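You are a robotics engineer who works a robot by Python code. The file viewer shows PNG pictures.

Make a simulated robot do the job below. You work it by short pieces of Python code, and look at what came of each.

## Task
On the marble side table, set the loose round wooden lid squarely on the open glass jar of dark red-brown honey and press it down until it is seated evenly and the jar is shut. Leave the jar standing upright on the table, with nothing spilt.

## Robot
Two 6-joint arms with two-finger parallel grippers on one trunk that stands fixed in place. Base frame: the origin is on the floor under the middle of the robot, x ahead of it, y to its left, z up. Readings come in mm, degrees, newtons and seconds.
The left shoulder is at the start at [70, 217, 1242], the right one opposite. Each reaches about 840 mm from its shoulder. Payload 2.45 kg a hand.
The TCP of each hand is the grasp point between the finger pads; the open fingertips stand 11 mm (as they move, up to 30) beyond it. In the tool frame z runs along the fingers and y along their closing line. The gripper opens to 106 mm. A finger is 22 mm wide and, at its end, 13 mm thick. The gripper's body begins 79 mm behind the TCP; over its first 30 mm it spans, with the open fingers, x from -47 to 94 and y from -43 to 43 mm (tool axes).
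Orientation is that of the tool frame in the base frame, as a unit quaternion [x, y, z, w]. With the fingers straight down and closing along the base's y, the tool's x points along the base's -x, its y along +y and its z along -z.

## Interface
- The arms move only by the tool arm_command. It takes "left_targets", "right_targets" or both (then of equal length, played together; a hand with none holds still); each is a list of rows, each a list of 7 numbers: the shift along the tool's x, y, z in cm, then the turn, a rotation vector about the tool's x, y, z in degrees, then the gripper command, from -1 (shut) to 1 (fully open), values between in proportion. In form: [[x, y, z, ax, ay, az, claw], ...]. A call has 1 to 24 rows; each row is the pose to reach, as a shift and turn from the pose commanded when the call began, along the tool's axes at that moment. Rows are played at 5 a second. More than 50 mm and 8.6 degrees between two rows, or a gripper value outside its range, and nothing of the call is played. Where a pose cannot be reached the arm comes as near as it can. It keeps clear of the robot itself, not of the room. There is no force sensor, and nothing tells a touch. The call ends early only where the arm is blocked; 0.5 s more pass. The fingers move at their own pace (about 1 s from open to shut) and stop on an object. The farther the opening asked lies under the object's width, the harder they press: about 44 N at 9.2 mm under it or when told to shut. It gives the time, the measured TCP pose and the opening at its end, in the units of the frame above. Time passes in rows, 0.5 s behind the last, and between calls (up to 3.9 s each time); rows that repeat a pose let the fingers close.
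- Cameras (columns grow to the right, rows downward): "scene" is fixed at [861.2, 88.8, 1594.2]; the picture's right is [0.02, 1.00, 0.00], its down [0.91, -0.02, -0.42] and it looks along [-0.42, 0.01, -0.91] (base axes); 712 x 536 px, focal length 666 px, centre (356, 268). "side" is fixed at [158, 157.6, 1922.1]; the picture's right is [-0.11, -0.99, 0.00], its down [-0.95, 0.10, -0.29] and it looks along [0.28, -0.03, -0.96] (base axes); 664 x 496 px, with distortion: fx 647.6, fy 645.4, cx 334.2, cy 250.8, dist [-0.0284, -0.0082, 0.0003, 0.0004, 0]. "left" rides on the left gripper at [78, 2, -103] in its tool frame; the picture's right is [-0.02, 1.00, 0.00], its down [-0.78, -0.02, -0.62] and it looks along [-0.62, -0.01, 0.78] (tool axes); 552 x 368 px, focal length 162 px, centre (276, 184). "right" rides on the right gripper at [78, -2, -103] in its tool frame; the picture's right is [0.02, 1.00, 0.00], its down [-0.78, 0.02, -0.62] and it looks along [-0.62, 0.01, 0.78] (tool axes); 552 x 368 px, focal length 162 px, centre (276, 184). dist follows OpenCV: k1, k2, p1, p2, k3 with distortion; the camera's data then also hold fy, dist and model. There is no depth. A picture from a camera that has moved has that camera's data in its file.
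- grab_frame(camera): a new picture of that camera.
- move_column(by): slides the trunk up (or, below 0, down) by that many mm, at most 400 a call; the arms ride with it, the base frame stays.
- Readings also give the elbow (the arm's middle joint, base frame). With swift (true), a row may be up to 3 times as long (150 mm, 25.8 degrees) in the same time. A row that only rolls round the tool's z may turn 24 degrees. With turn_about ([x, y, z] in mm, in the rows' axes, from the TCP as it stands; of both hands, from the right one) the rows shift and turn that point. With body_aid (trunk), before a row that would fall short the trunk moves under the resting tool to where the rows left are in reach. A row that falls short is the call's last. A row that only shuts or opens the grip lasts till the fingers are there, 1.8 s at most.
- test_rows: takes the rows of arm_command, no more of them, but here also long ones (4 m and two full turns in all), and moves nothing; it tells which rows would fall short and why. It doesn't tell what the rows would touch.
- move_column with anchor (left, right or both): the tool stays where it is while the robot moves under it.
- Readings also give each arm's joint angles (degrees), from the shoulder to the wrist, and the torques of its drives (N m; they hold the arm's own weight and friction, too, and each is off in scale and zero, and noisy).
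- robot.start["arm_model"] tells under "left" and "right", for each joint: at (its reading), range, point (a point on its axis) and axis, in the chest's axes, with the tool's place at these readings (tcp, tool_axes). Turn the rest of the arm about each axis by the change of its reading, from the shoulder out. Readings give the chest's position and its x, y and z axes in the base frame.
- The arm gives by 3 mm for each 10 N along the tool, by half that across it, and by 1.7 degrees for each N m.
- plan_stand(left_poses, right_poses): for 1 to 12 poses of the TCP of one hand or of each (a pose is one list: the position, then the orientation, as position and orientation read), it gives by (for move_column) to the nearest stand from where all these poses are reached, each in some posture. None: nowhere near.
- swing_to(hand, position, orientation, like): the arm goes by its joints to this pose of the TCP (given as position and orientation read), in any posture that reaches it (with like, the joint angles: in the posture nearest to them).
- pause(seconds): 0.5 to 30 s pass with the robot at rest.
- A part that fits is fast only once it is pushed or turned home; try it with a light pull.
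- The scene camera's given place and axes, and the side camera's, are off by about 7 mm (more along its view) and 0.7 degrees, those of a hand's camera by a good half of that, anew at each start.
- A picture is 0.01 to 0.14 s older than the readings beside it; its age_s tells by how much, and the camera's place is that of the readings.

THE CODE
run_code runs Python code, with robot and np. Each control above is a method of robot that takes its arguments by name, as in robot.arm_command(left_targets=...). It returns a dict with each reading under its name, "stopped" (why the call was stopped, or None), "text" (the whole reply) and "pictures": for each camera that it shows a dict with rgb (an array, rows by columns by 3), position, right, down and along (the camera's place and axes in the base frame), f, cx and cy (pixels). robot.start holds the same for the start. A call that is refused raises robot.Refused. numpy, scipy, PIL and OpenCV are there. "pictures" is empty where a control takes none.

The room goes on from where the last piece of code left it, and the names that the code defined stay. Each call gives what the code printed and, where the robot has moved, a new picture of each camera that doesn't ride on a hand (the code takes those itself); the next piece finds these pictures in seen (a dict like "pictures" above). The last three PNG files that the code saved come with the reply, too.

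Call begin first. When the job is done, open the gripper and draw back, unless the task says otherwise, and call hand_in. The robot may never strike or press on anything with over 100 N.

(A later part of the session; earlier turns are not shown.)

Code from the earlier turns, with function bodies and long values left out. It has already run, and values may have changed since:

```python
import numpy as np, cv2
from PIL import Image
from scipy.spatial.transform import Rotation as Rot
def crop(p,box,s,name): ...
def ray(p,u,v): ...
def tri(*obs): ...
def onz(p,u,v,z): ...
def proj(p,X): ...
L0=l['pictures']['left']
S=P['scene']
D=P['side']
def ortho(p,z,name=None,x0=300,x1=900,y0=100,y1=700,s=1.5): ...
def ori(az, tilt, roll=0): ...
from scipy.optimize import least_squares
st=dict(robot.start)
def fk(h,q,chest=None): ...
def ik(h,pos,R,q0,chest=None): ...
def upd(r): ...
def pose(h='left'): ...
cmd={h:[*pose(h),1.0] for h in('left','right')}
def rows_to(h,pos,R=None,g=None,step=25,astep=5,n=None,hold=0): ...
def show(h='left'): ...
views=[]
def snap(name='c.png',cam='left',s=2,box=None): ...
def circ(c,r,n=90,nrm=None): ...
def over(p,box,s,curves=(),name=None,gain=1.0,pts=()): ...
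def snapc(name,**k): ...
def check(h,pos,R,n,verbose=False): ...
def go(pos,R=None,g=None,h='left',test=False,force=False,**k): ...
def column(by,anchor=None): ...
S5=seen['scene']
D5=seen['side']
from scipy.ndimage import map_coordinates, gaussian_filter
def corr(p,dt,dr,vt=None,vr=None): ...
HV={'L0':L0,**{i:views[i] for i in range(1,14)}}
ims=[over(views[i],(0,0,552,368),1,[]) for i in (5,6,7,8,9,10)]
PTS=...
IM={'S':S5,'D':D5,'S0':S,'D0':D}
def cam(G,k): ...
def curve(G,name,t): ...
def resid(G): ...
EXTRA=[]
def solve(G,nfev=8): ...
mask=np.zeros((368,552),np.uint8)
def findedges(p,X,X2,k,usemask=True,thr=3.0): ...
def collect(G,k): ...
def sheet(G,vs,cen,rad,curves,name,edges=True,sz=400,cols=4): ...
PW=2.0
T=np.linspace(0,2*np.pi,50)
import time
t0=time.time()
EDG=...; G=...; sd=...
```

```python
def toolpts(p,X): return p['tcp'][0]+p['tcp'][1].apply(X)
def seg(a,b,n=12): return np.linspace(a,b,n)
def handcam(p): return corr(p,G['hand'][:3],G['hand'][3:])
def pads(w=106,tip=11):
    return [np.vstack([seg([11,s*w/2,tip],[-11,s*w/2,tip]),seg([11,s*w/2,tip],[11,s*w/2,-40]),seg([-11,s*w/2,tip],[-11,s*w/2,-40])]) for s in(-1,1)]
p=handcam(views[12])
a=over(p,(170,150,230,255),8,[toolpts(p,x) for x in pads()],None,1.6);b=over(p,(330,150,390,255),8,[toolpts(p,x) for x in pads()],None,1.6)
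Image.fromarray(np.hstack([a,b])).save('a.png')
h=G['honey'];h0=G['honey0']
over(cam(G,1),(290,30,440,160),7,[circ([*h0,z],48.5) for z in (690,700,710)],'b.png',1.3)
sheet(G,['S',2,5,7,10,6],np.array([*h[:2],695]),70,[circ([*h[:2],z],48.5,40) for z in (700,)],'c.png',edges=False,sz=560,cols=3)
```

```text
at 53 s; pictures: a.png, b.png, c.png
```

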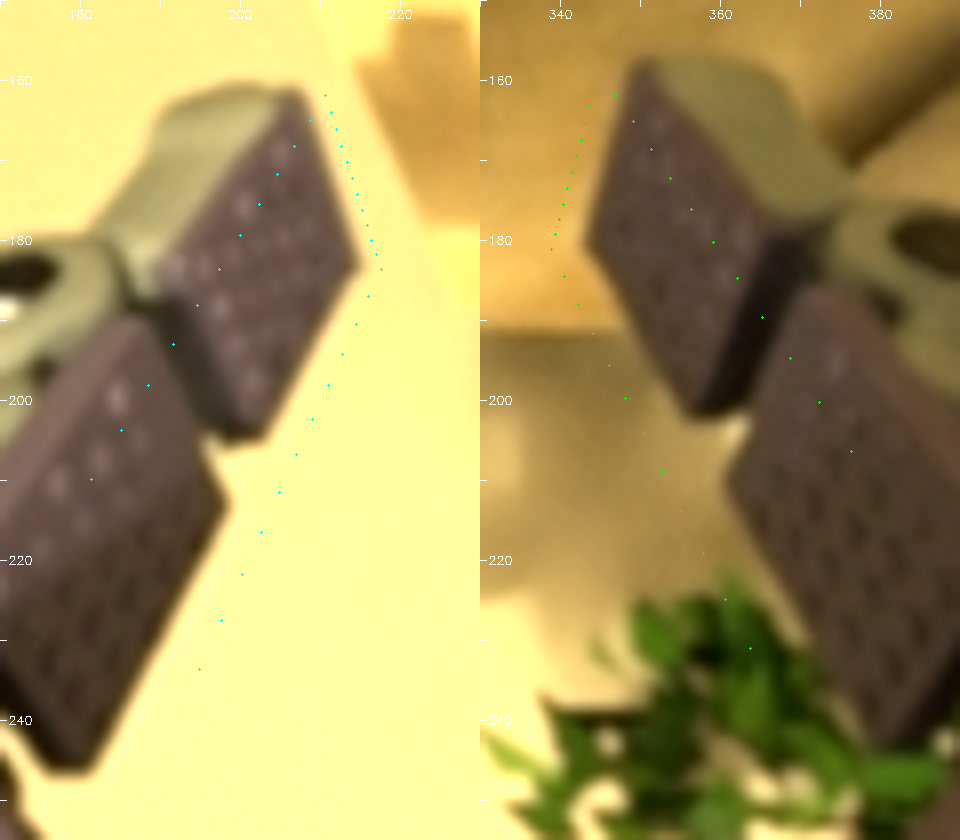

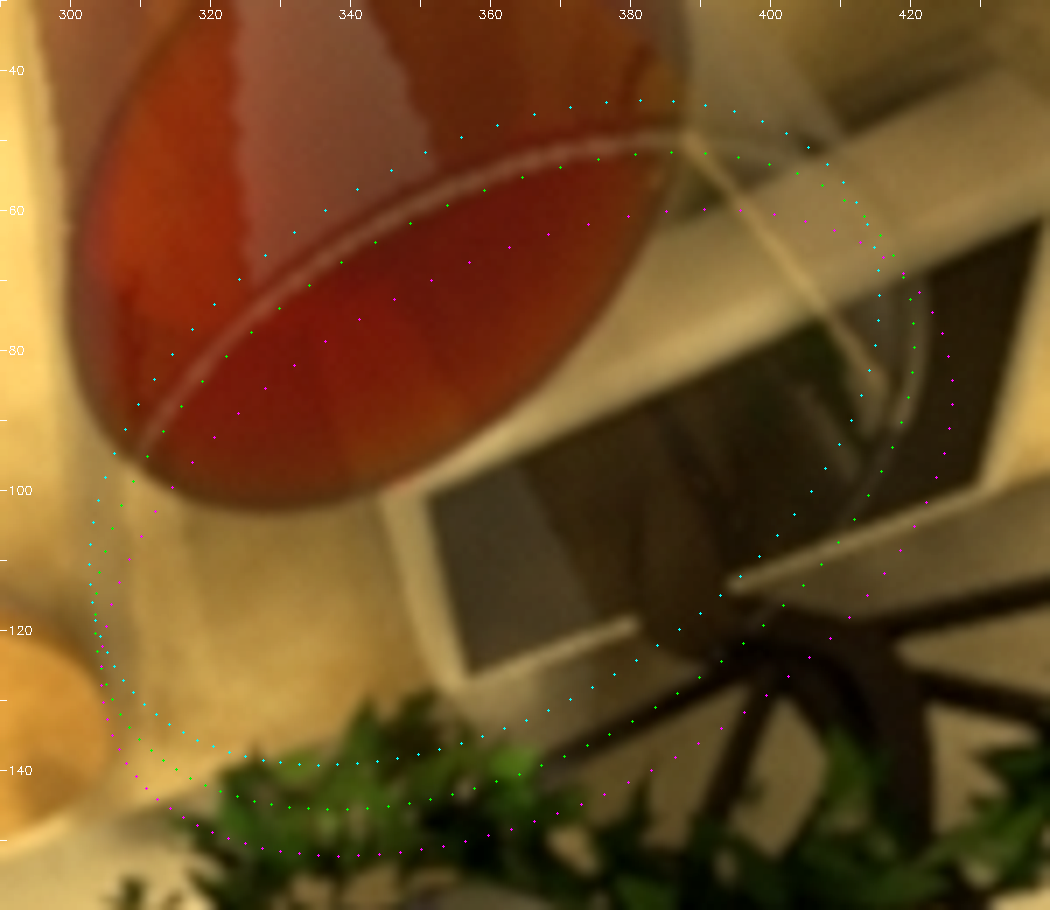

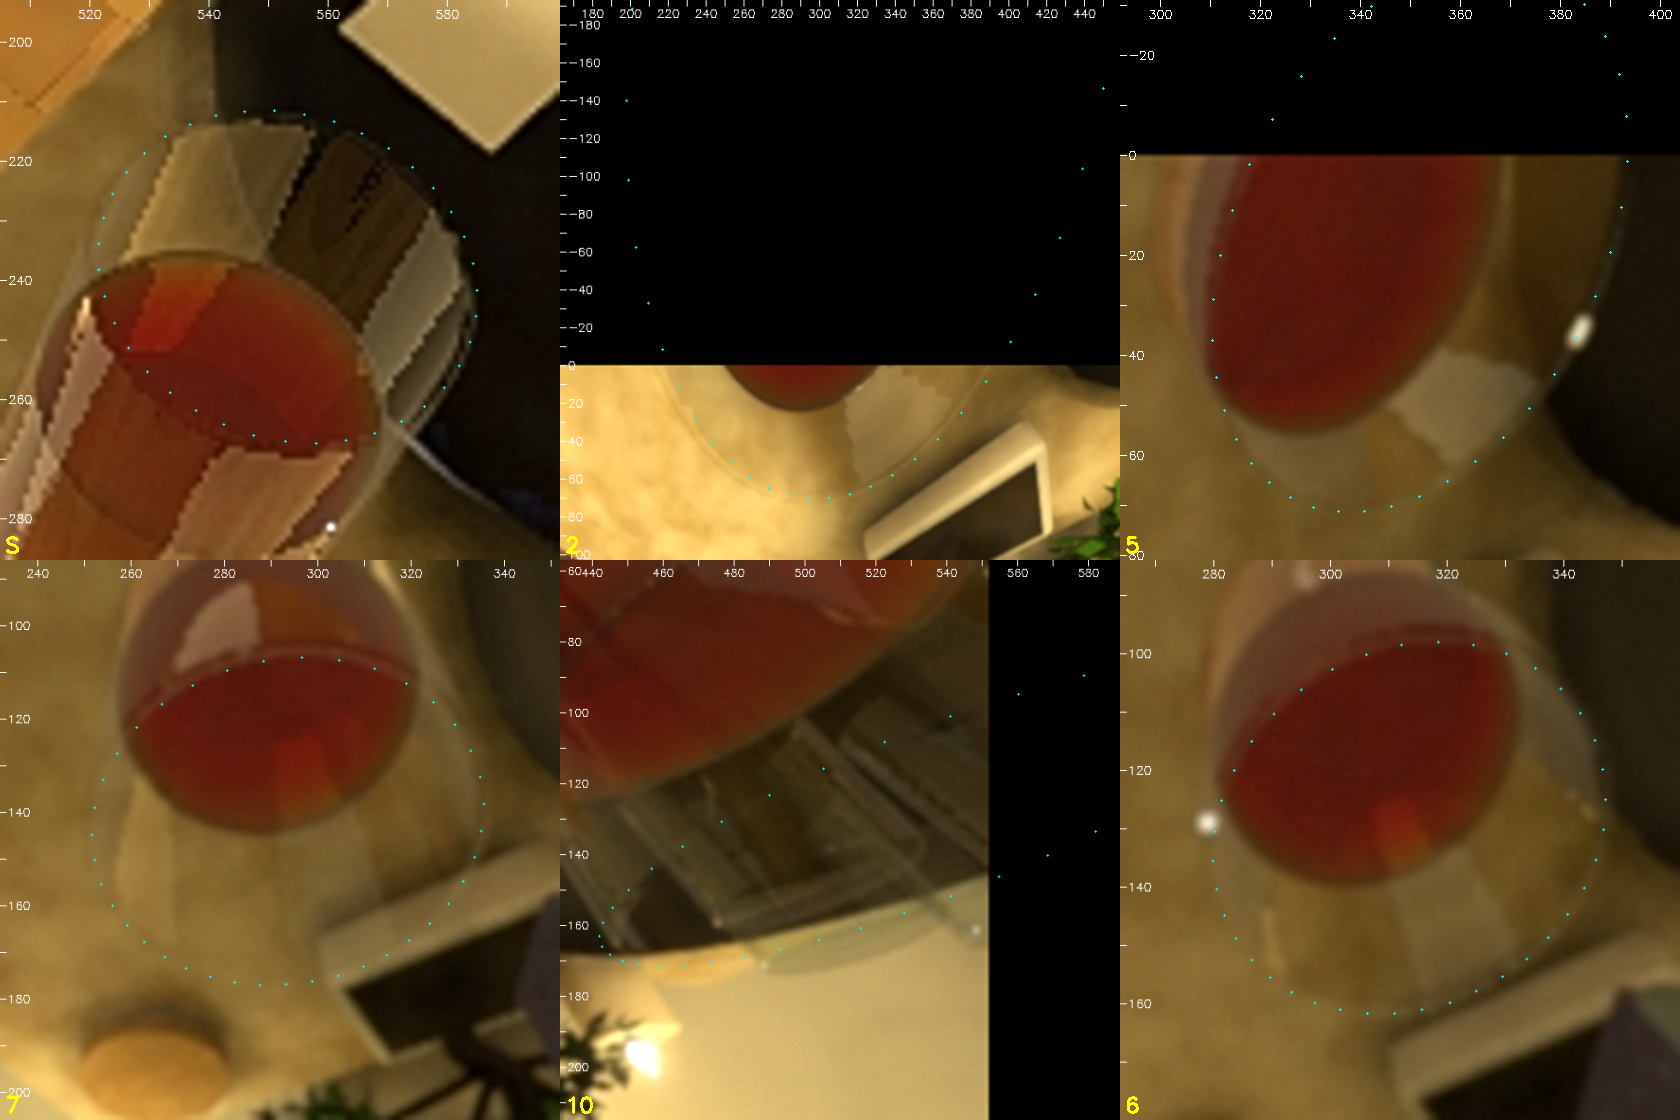

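```python
JAR=np.array([399.0,395.7,699.]);LID=np.array([692.9,412.0,558.])
print('planter corner',tri((cam(G,'S'),594,368),(cam(G,'D'),166,268),(cam(G,4),350.5,61)), tri((cam(G,12),405,183),(cam(G,13),433,186)))
print('leaf',tri((cam(G,13),333,249),(cam(G,12),330,243),(cam(G,11),308,260)))
def jarclear(p):
    rim=circ(JAR,50,60);out=[]
    for a,b in((p[1],p[3]),(p[3],p[4]),(p[4],p[5]),(p[5],p[7])):
        s=seg(a,b,30);out.append(np.linalg.norm(s[:,None]-rim[None],axis=2).min())
    return np.round(out)
for zc in(980,950,920):
  for az,t in((50,26),(52,30),(55,34)):
    ch=np.array([3,1,zc]);q,e=ik('left',LID,ori(az,t),st['left_joint angles'],ch);p,_=fk('left',q,ch)
    print(zc,az,t,q.round(0),round(e,1),'elb',p[3].round(0),'wr',p[5].round(0),jarclear(p))
for zc in(1240,1180,1120):
  for az in(30,45,52):
    for z in(715,770):
      ch=np.array([3,1,zc]);q,e=ik('left',np.array([*JAR[:2],z]),ori(az,30),[0,20,0,110,10,-80,40],ch);p,_=fk('left',q,ch)
      print(zc,az,z,q.round(0),round(e,1),'elb',p[3].round(0))
```

```text
planter corner (array([558.8, 481.5, 543. ]), [np.float64(1.0), np.float64(1.4), np.float64(2.0)]) (array([560. , 492.6, 578.2]), [np.float64(4.7), np.float64(4.7)])
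leaf (array([650.6, 441. , 648.6]), [np.float64(2.4), np.float64(2.4), np.float64(3.0)])
980 50 26 [ 55.  12.   0.  24. -12. -60.  46.] 0.0 elb [326. 277. 840.] wr [632. 339. 753.] [167. 106. 104. 197.]
980 52 30 [ 51.  11.   0.  30. -16. -61.  50.] 0.0 elb [316. 272. 821.] wr [626. 326. 746.] [157.  96.  94. 193.]
980 55 34 [ 50.   9.   0.  32. -22. -60.  56.] 0.0 elb [312. 265. 813.] wr [623. 313. 738.] [156.  95.  93. 193.]
950 50 26 [ 52.  12.   0.  35. -10. -68.  44.] 0.0 elb [316. 280. 794.] wr [632. 339. 753.] [133.  77.  77. 197.]
950 52 30 [ 49.  11.   0.  40. -14. -68.  48.] 0.0 elb [308. 274. 781.] wr [626. 326. 746.] [130.  73.  73. 193.]
950 55 34 [ 47.  10.   0.  41. -20. -67.  53.] 0.0 elb [305. 267. 773.] wr [623. 313. 738.] [132.  75.  75. 193.]
920 50 26 [ 51.  13.   0.  42.  -9. -74.  42.] 0.0 elb [313. 282. 760.] wr [632. 339. 753.] [111.  59.  59. 197.]
920 52 30 [ 48.  12.   0.  46. -13. -73.  46.] 0.0 elb [306. 277. 748.] wr [626. 326. 746.] [112.  58.  58. 193.]
920 55 34 [ 47.  10.   0.  48. -19. -72.  51.] 0.0 elb [302. 270. 741.] wr [623. 313. 738.] [117.  64.  64. 193.]
1240 30 715 [-23.  30.   0. 104.   7. -56.  45.] 0.0 elb [ -5. 365. 992.]
1240 30 770 [-26.  40.   0. 114.  12. -63.  52.] 0.0 elb [  -5.  407. 1023.]
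1240 45 715 [-19.  24.   0. 103.  -3. -64.  58.] 0.0 elb [  7. 335. 974.]
1240 45 770 [-21.  31.   0. 113.   3. -73.  61.] 0.0 elb [  4. 369. 992.]
1240 52 715 [-17.  21.   0. 102.  -6. -68.  63.] 0.0 elb [ 15. 323. 967.]
1240 52 770 [-19.  27.   0. 112.  -1. -77.  65.] 0.0 elb [ 12. 352. 980.]
1180 30 715 [-26.  41.   0. 115.  13. -63.  53.] 0.0 elb [ -4. 412. 967.]
1180 30 770 [-30.  59.   0. 123.  21. -66.  67.] 0.0 elb [  18.  471. 1033.]
1180 45 715 [-21.  32.   0. 114.   3. -73.  61.] 0.0 elb [  4. 372. 934.]
1180 45 770 [-22.  43.   0. 122.  11. -80.  68.] 0.0 elb [ 14. 418. 967.]
1180 52 715 [-19.  28.   0. 113.  -1. -78.  65.] 0.0 elb [ 12. 355. 922.]
1180 52 770 [-19.  37.   0. 121.   7. -86.  70.] 0.0 elb [ 20. 395. 946.]
1120 30 715 [-30.  61.   0. 124.  22. -66.  69.] 0.0 elb [ 22. 478. 983.]
1120 30 770 [-34.  90.   0. 130.  33. -63.  91.] 10.6 elb [  94.  514. 1104.]
1120 45 715 [-22.  44.   0. 123.  12. -81.  69.] 0.0 elb [ 16. 423. 911.]
1120 45 770 [-23.  64.   0. 130.  26. -83.  82.] 0.0 elb [ 45. 483. 988.]
1120 52 715 [-19.  38.   0. 122.   8. -87.  70.] 0.0 elb [ 21. 399. 889.]
1120 52 770 [-18.  52.   0. 129.  19. -92.  79.] 0.0 elb [ 41. 449. 936.]
at 53 s; pictures: none, as the robot has not moved
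```

```python
AZ=52;RG=ori(AZ,28);fw=np.array([np.cos(np.radians(AZ)),np.sin(np.radians(AZ)),0]);lf=np.array([-fw[1],fw[0],0])
go(LID-65*fw+[0,0,6],RG,step=6,astep=2,hold=2);v=snapc(None)
def lidcurves(c,r=50,th=16): return [circ(c,r,60),circ(np.array(c)-[0,0,th],r,60)]
p=handcam(v);over(p,(160,100,400,260),5,lidcurves(LID),'a.png',1.2)
```

```text
plan: q [ 36.   8.   0.  58. -15. -76.  50.] step 2.3 err 0.0 margin 25.2 elbow [267. 255. 761.] wrist [590. 280. 756.]
left t 55.8 pos [653.5 361.6 564.7] err [0.6 0.8 0.7] rot err [ 0.19 -0.01  0.26] w 106.0 
  q [35.5, 7.5, 0.0, 59.3, -15.2, -76.4, 50.1] tq [17.18, 3.56, -0.29, 8.65, -0.36, 0.48, 0.07] chest z 980.5 stopped None
view 14 left [579.4 270.3 618.7]
at 56 s; pictures: scene, side, a.png
```

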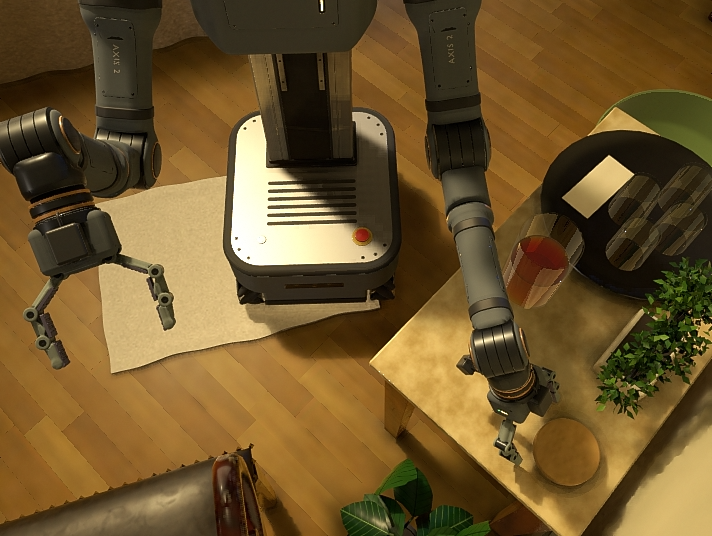

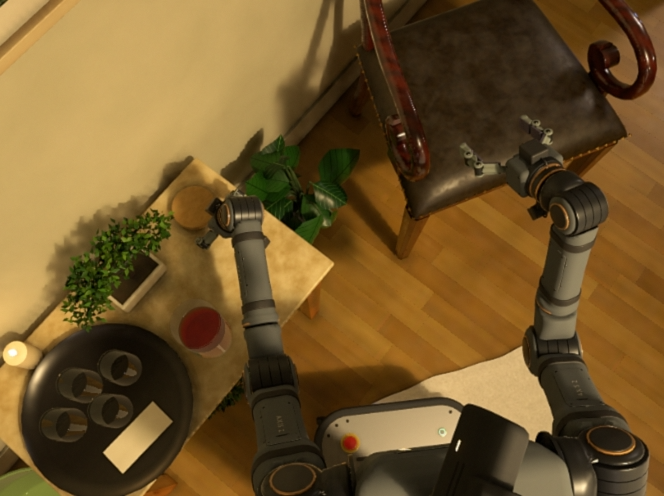

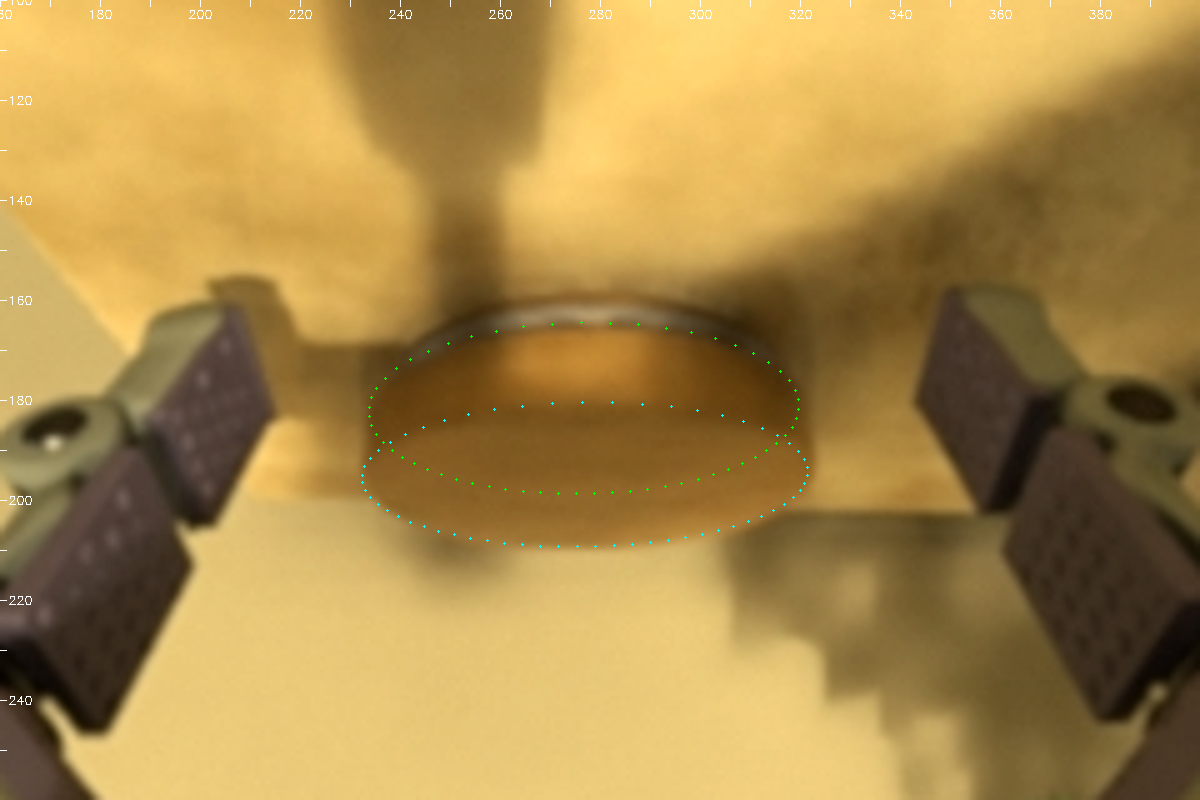

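```python
go(LID-28*fw+[0,0,2],RG,step=5,hold=2);v=snapc(None)
p=handcam(v);over(p,(160,100,400,260),5,lidcurves(LID),'a.png',1.2)
print('lid in tool',v['tcp'][1].inv().apply(LID-v['tcp'][0]))
Image.fromarray(v['rgb']).resize((1104,736),Image.LANCZOS).save('b.png')
```

```text
plan: q [ 44.  10.   0.  44. -14. -69.  49.] step 2.1 err 0.0 margin 30.9 elbow [295. 266. 791.] wrist [613. 310. 752.]
left t 57.9 pos [675.6 390.5 560.3] err [-0.1  0.6  0.3] rot err [ 0.19 -0.01  0.26] w 106.0 
  q [42.6, 9.9, 0.0, 46.4, -13.7, -70.2, 49.3] tq [17.7, 4.04, -0.05, 9.1, -0.33, 0.43, -0.05] chest z 980.5 stopped None
view 15 left [602.1 298.1 614.9]
lid in tool [-23.24  -0.53  15.05]
at 58 s; pictures: scene, side, a.png, b.png
```

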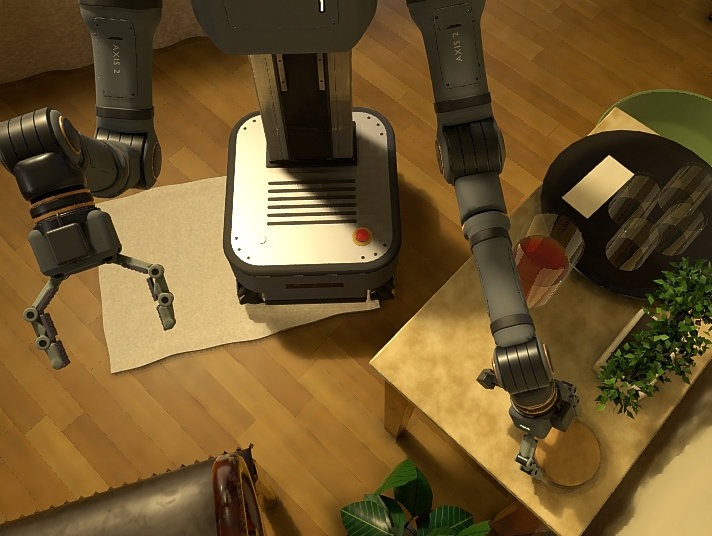

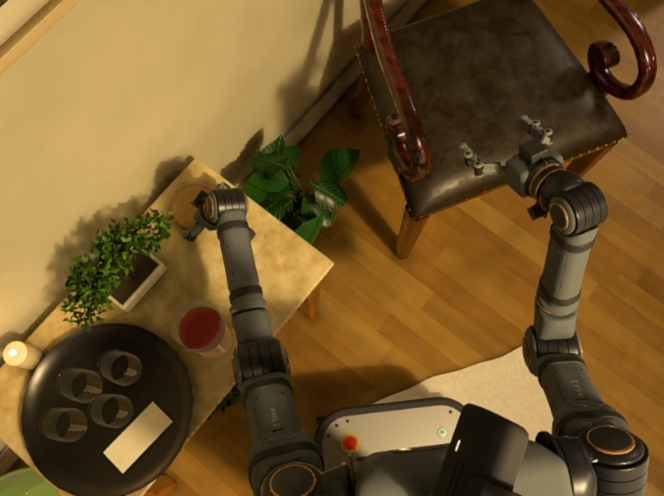

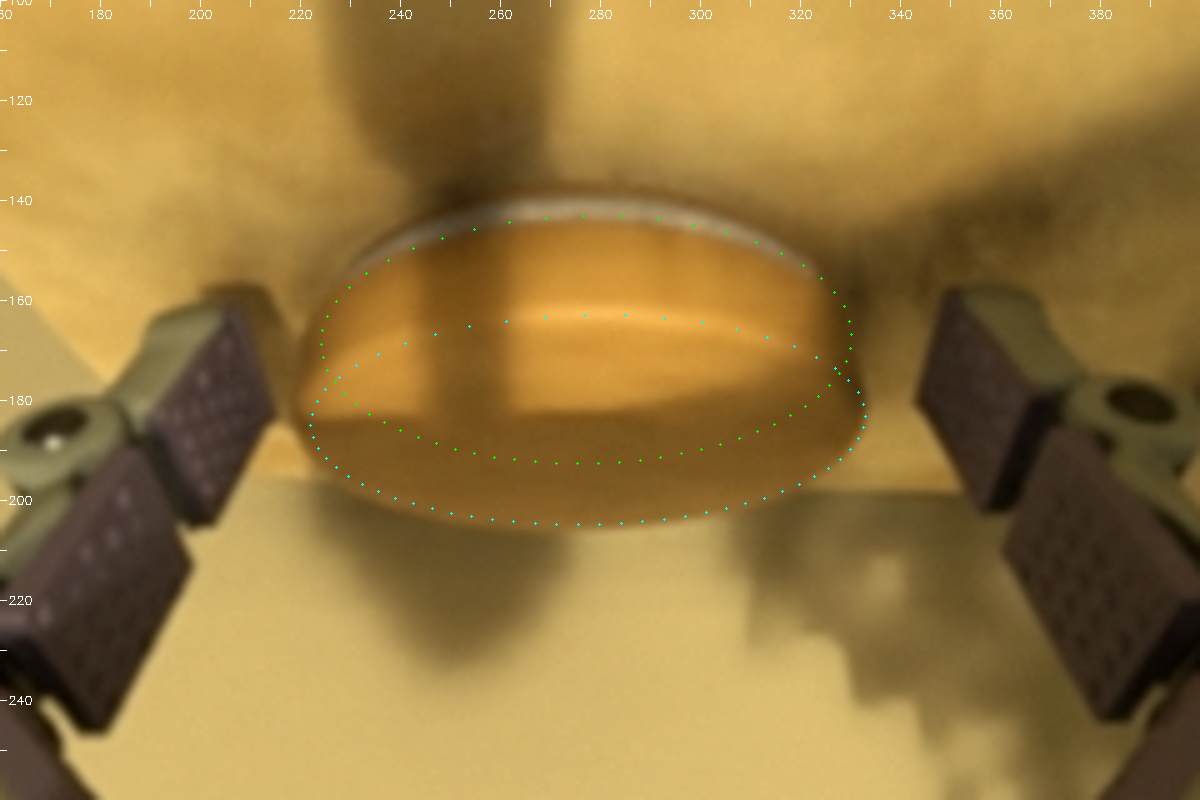

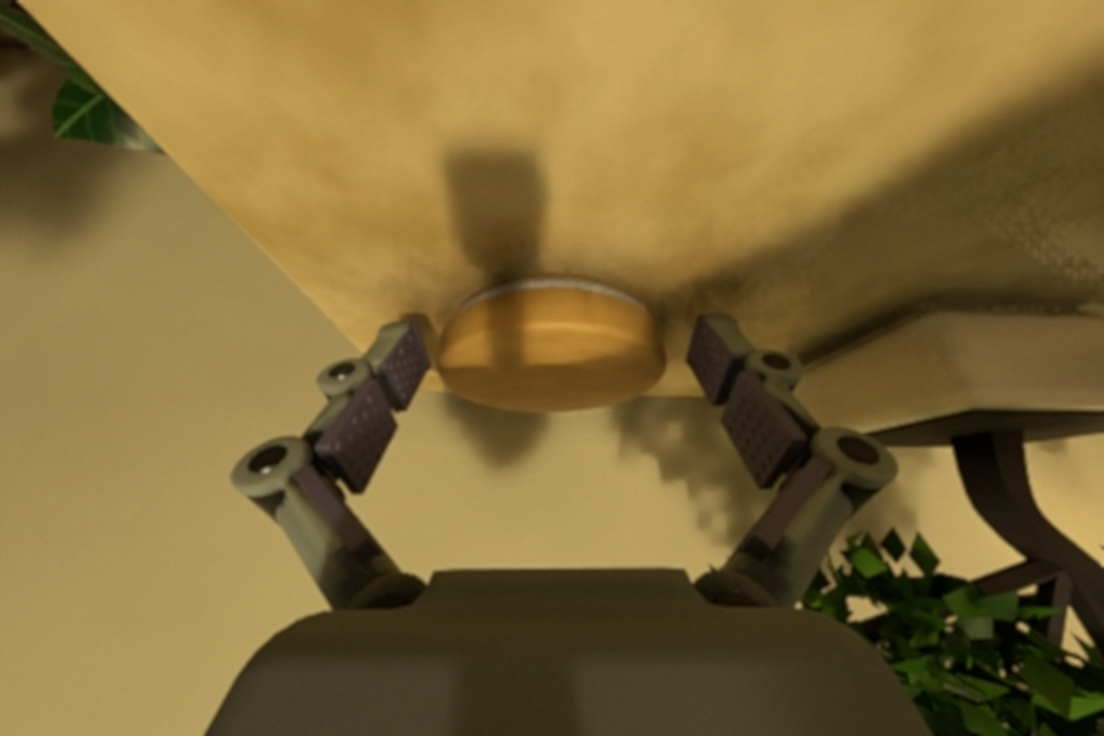

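```python
go(LID-20*fw-2*lf+[0,0,1],RG,step=4)
go(LID-1*fw-2*lf+[0,0,0],RG,step=3,hold=2);v=snapc(None)
p=handcam(v);over(p,(160,90,400,260),5,lidcurves(LID,50.5),'a.png',1.2)
print('lid in tool',v['tcp'][1].inv().apply(LID-v['tcp'][0]))
s=robot.grab_frame(camera='scene')['pictures']['scene']
over(s,(490,340,650,510),6,[],'b.png',1.3)
```

```text
plan: q [ 47.  10.   0.  39. -14. -67.  49.] step 1.8 err 0.0 margin 32.9 elbow [303. 268. 802.] wrist [619. 315. 751.]
left t 58.9 pos [680.8 395.8 558.9] err [-1.4  0.8 -0.1] rot err [ 0.19 -0.01  0.26] w 106.0 
  q [45.1, 10.1, 0.0, 41.9, -14.0, -68.0, 49.4] tq [19.15, 3.69, -0.19, 8.56, -0.44, 0.49, 0.01] chest z 980.5 stopped None
plan: q [ 54.  11.   0.  25. -15. -60.  49.] step 2.7 err 0.0 margin 23.1 elbow [324. 272. 835.] wrist [631. 330. 750.]
left t 61.6 pos [694.1 411.5 559.1] err [0.2 1.5 1.1] rot err [ 0.19 -0.01  0.26] w 106.0 
  q [51.9, 11.0, 0.0, 29.7, -14.4, -62.3, 49.3] tq [18.88, 3.94, -0.18, 8.93, -0.3, 0.33, 0.0] chest z 980.5 stopped None
view 16 left [621.2 318.7 611.9]
lid in tool [0.82 1.25 0.81]
at 62 s; pictures: scene, side, a.png, b.png
```

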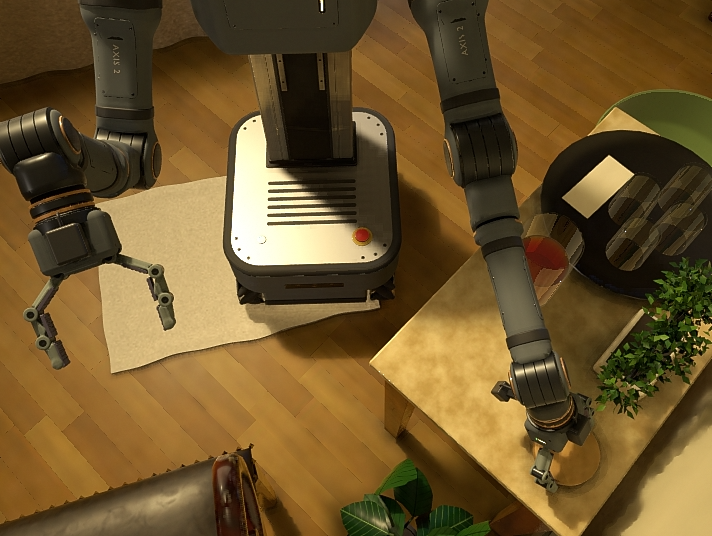

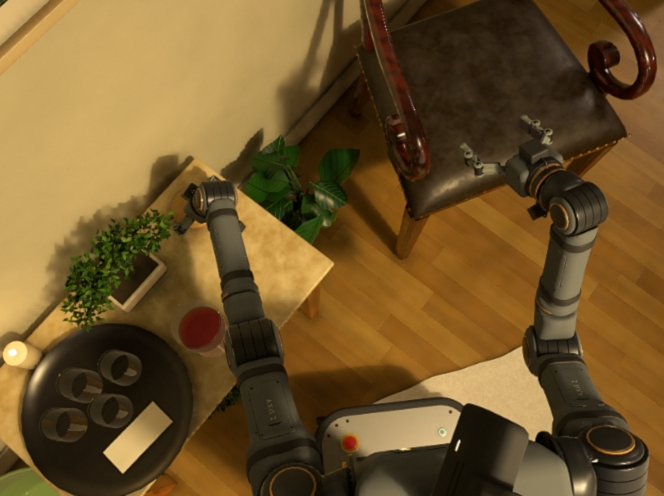

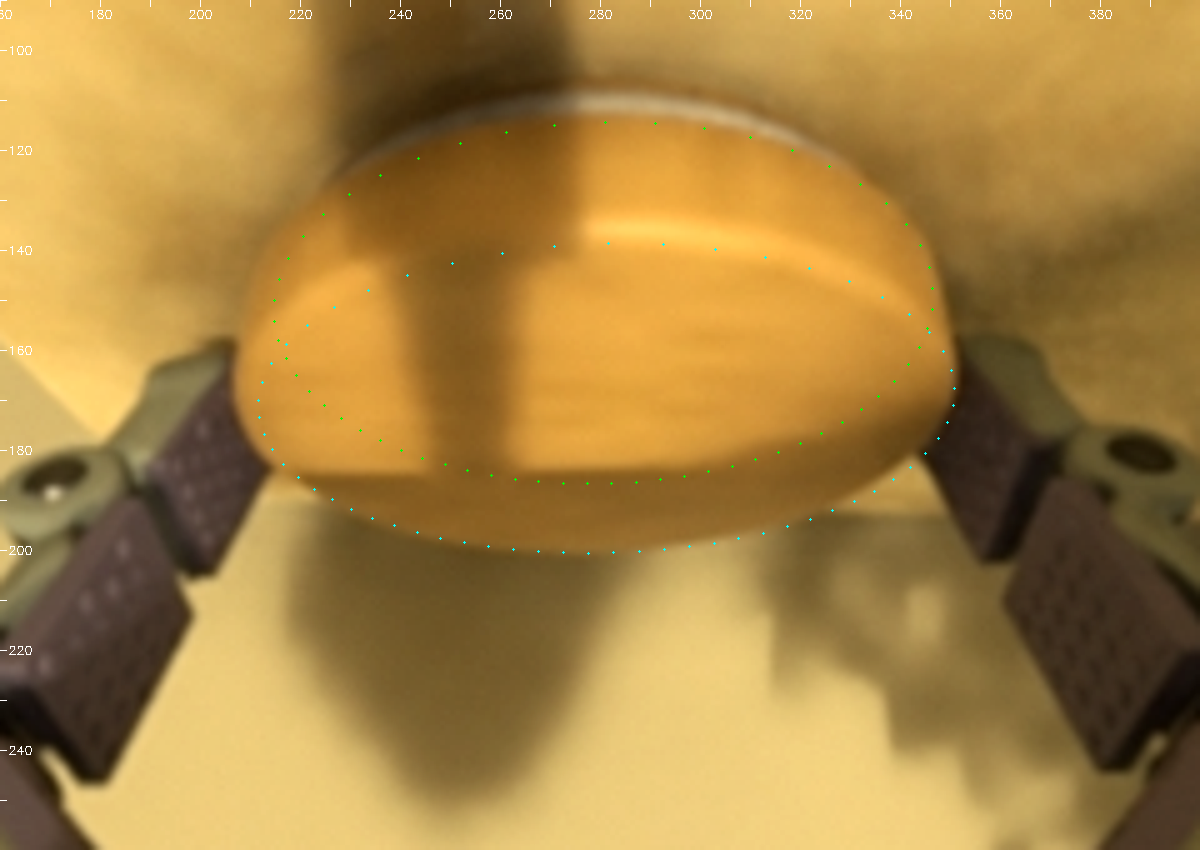

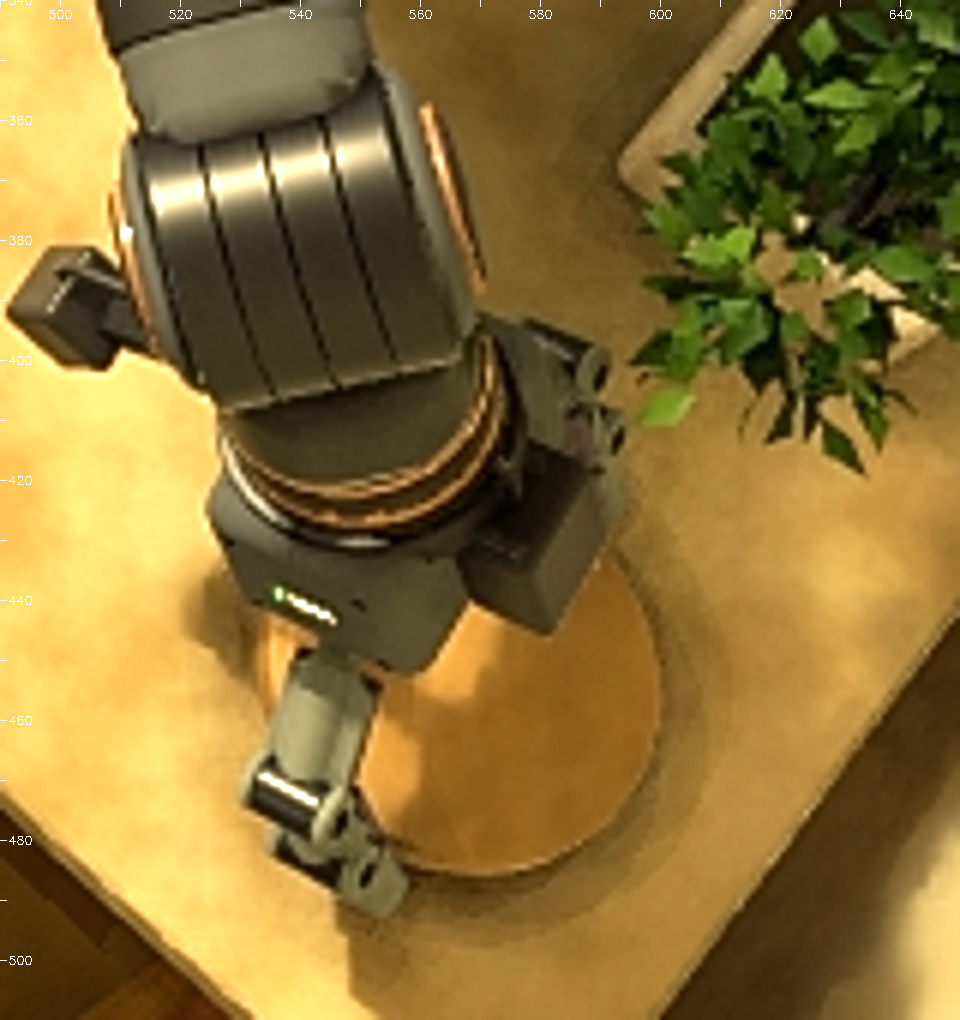

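```python
for i in(14,15,16):
    HV[i]=views[i];views[i]['cache']={};G['v',i]=np.zeros(6)
# hand-read silhouette points of the lid in the close views
MAN={16:{'lidtop':[(207,168),(211,178),(222,188),(240,196),(276,201),(310,197.2),(335,187.5),(348,175),(351.3,164)],'lidbot':[(219,134),(232,123.5),(255,115.5),(282,112.3),(310,116.5),(330,125),(341,135)]},
15:{'lidtop':[(219.3,184),(226,196),(245,203),(275,206),(305,202.5),(325,194),(333.2,181)],'lidbot':[(226,159.5),(245,148.5),(277,143.7),(305,147),(323,155.5)]}}
def manual(G,cs):
    r=[];t=np.linspace(0,2*np.pi,361)
    for v,d in MAN.items():
        for name,uv in d.items():
            C=proj(cs[v],curve(G,name,t));uv=np.array(uv);j=np.linalg.norm(uv[:,None]-C[None,:-1],axis=2).argmin(1)
            tg=C[j+1]-C[j];tg/=np.linalg.norm(tg,axis=1)[:,None];r.append(((uv-C[j])*np.c_[tg[:,1],-tg[:,0]]).sum(1)/.5)
    return np.concatenate(r)
EXTRA=[manual]
EDG=[e for e in EDG if e[1]!='lidbot']
G,sd=solve(G,8)
for k in G:
    if k[0]!='v' or k[1] in(13,14,15,16): print(k,G[k],sd[k])
print(manual(G,{k:cam(G,k) for k in MAN}).round(1))
p=handcam(views[12])
a=over(p,(170,150,230,255),8,[toolpts(p,x) for x in pads()],None,1.6);b=over(p,(330,150,390,255),8,[toolpts(p,x) for x in pads()],None,1.6)
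Image.fromarray(np.hstack([a,b])).save('a.png')
over(cam(G,16),(160,90,400,260),5,[curve(G,'lidtop',T),curve(G,'lidbot',T)],'b.png',1.2)
```

```text
hand [-1.08 -0.73  4.18 -0.16 -0.21  0.07] [0.99 1.98 1.27 0.09 0.11 0.12]
S [-11.62   7.57  -8.58   0.73   0.34  -0.02] [4.   3.87 3.04 0.19 0.21 0.14]
D [-1.77 -1.37 -5.91 -0.34  0.3  -0.08] [4.08 3.84 3.21 0.16 0.17 0.14]
('v', 13) [ 0.48 -0.68  0.46  0.03 -0.08  0.  ] [0.66 0.75 0.57 0.1  0.12 0.11]
C1 [536.98 109.83 532.69] [1.27 1.38 2.36]
C2 [825.24 402.67 532.81] [2.13 2.08 2.36]
N1 [227.83 482.07 534.64] [1.42 1.3  2.93]
N2 [275.5  522.35 536.95] [1.32 1.23 2.81]
N3 [181.45 628.49 540.  ] [1.68 1.61 2.98]
N4 [133.07 588.79 536.78] [1.78 1.64 3.12]
lid [692.77 411.02 558.34  50.18  15.8 ] [0.82 0.97 2.2  0.23 0.47]
honey [399.76 395.41 625.12  46.61] [0.98 0.9  2.33 0.16]
honey0 [496.97 417.72] [0.89 0.89]
('v', 14) [-0.  0.  0.  0. -0. -0.] [0.8  0.8  0.8  0.12 0.12 0.12]
('v', 15) [-0.13  1.   -1.28  0.01  0.07  0.01] [0.51 0.66 0.57 0.12 0.13 0.12]
('v', 16) [-0.08  1.55 -0.45 -0.06  0.   -0.  ] [0.48 0.66 0.52 0.12 0.11 0.12]
[-2.2  0.9  0.8 -0.3 -1.  -0.8 -0.2  0.6 -2.4  0.4 -0.6  0.1 -0.6  0.3  0.4  0.7 -0.3 -1.5 -0.7 -0.5 -0.1  1.4 -0.8  0.1 -0.   0.1 -0.3  0.1]
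at 62 s; pictures: a.png, b.png
```

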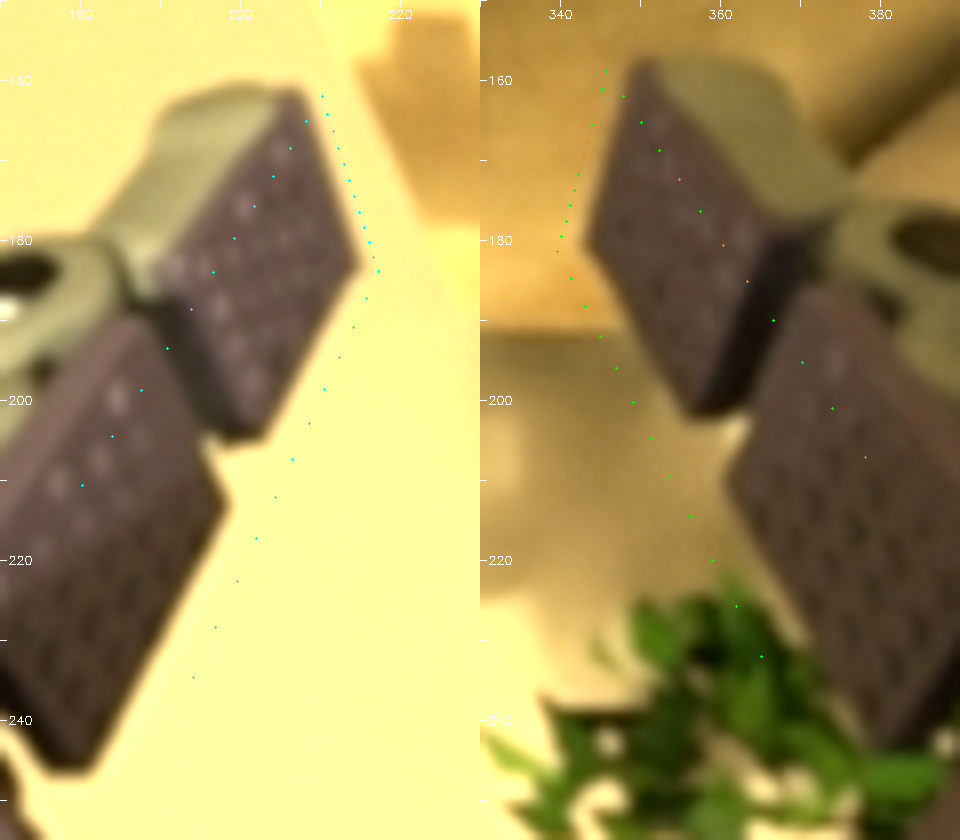

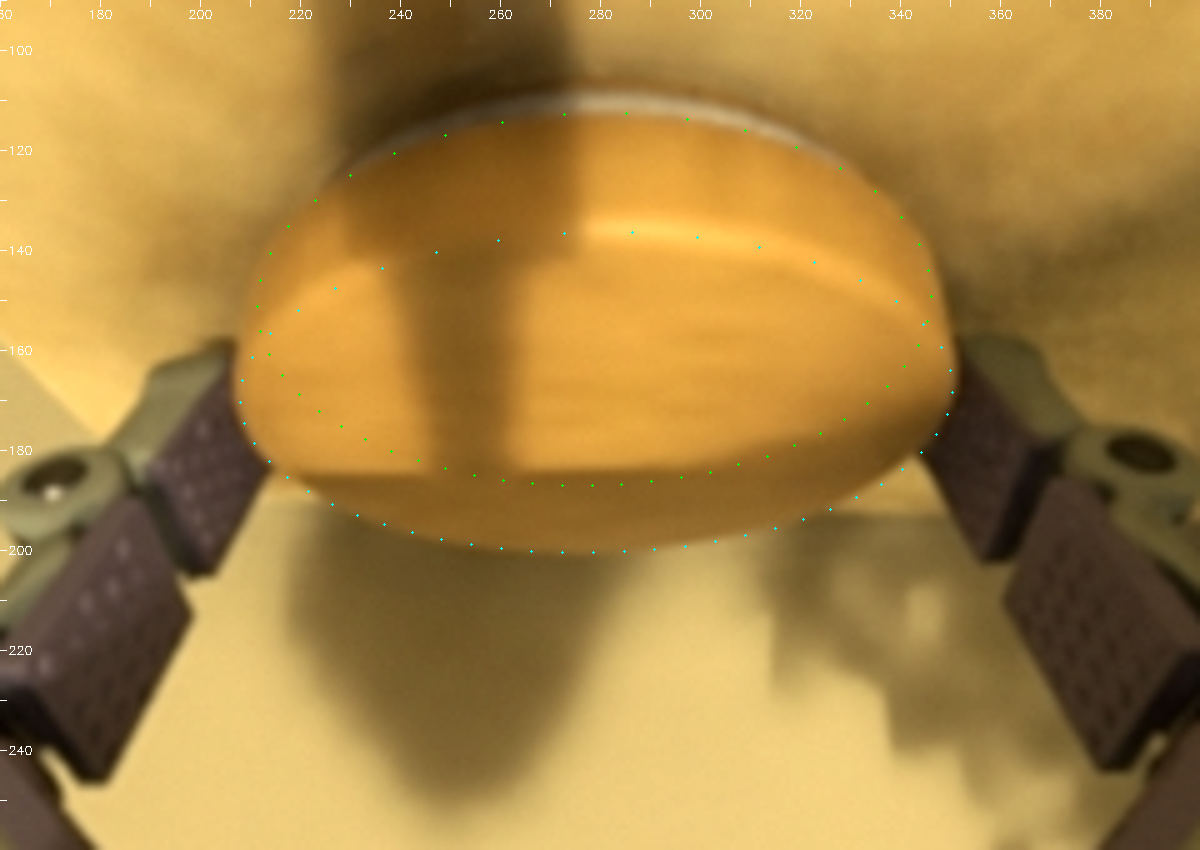

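```python
def scam(p,k='S'): return corr(p,G[k][:3],G[k][3:])
v=views[16];tp=lambda X:toolpts(v,X)
box=np.vstack([seg([11,-53,11],[-11,-53,11]),seg([11,-66,11],[-11,-66,11]),seg([-11,-66,11],[-11,-66,-11]),seg([-11,-53,11],[-11,-53,-11]),seg([11,-66,11],[11,-66,-11])])
over(scam(s),(520,430,610,505),12,[curve(G,'lidtop',T),tp(box),tp(seg([0,-50,0],[0,50,0]))],'a.png',1.2)
```

```text
at 62 s; pictures: a.png
```

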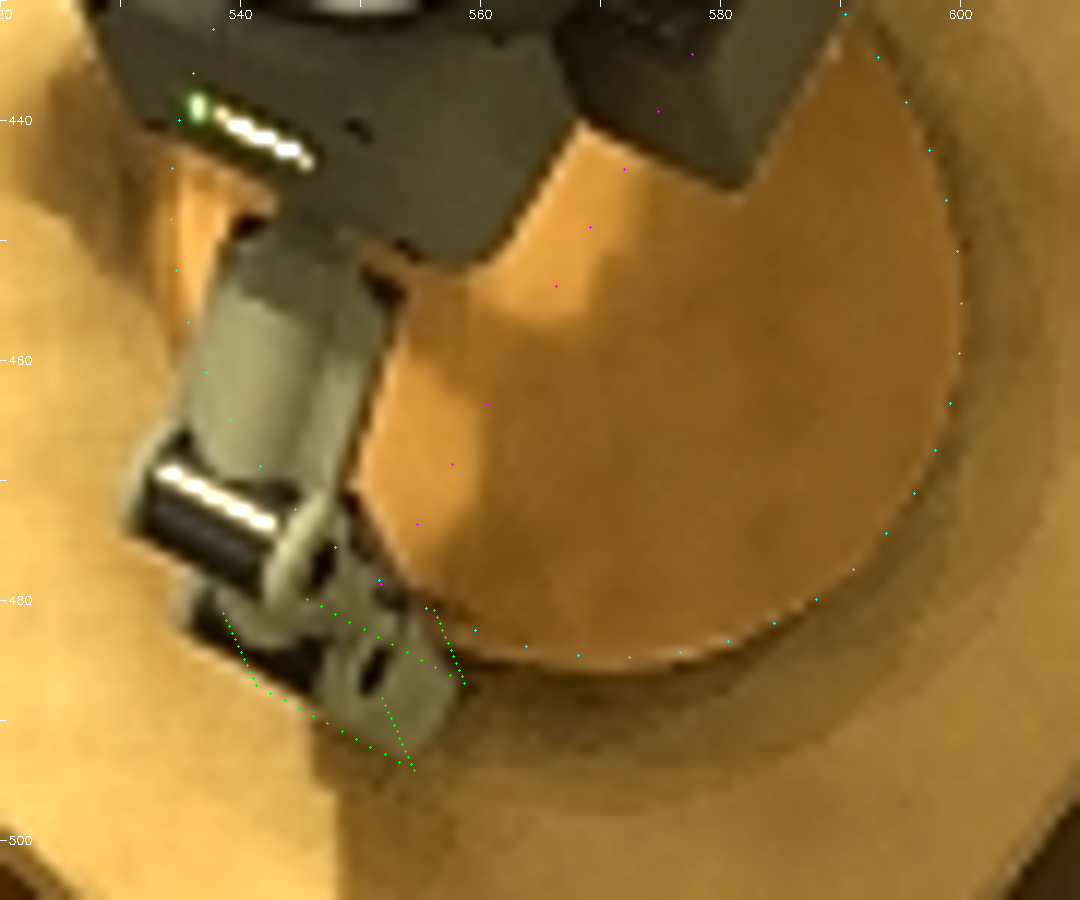

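```python
P0=cmd['left'][0]+[0,0,-0.7]
go(P0,RG,g=0.85,n=1,hold=3)
go(P0,RG,g=0.6,n=1,hold=4);vg=snapc(None)
over(handcam(vg),(160,90,400,260),5,[curve(G,'lidtop',T),curve(G,'lidbot',T)],'a.png',1.2)
if st['left_width']>92:
    go(P0+[0,0,15]-5*fw,RG,step=3,hold=2);vl=snapc(None)
    over(handcam(vl),(160,90,400,260),5,[c+[0,0,15]-5*fw for c in(curve(G,'lidtop',T),curve(G,'lidbot',T))],'b.png',1.2)
```

```text
plan: q [ 55.  11.   0.  25. -15. -60.  49.] step 0.4 err 0.0 margin 22.7 elbow [324. 272. 835.] wrist [631. 330. 749.]
left t 63.0 pos [694.3 411.  559. ] err [0.4 1.  1.7] rot err [0.22 0.13 0.4 ] w 98.7 
  q [52.2, 10.9, 0.0, 29.2, -14.5, -62.1, 49.4] tq [19.16, 3.76, -0.26, 7.99, -0.46, 0.35, 0.0] chest z 980.5 stopped None
plan: q [ 55.  11.   0.  24. -15. -60.  49.] step 0 err 0.0 margin 22.3 elbow [325. 272. 836.] wrist [631. 330. 749.]
left t 64.6 pos [694.  411.4 559.5] err [0.1 1.4 2.2] rot err [0.1  0.19 0.28] w 98.7 
  q [52.1, 11.0, 0.0, 29.5, -14.4, -62.4, 49.2] tq [19.18, 3.49, -0.37, 8.55, -0.48, 0.37, 0.02] chest z 980.5 stopped None
view 17 left [620.8 318.7 613. ]
plan: q [ 50.  11.   0.  35. -13. -66.  48.] step 2.2 err 0.0 margin 24.7 elbow [313. 272. 818.] wrist [628. 326. 764.]
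left t 66.3 pos [690.4 407.3 573.7] err [-0.4  1.3  1.4] rot err [0.1  0.19 0.28] w 98.7 
  q [49.2, 11.0, 0.0, 37.3, -13.4, -67.2, 48.2] tq [19.14, 3.29, -0.04, 8.88, -0.53, 0.4, 0.04] chest z 980.5 stopped None
view 18 left [619.1 315.2 627.9]
at 66 s; pictures: scene, side, a.png, b.png
```

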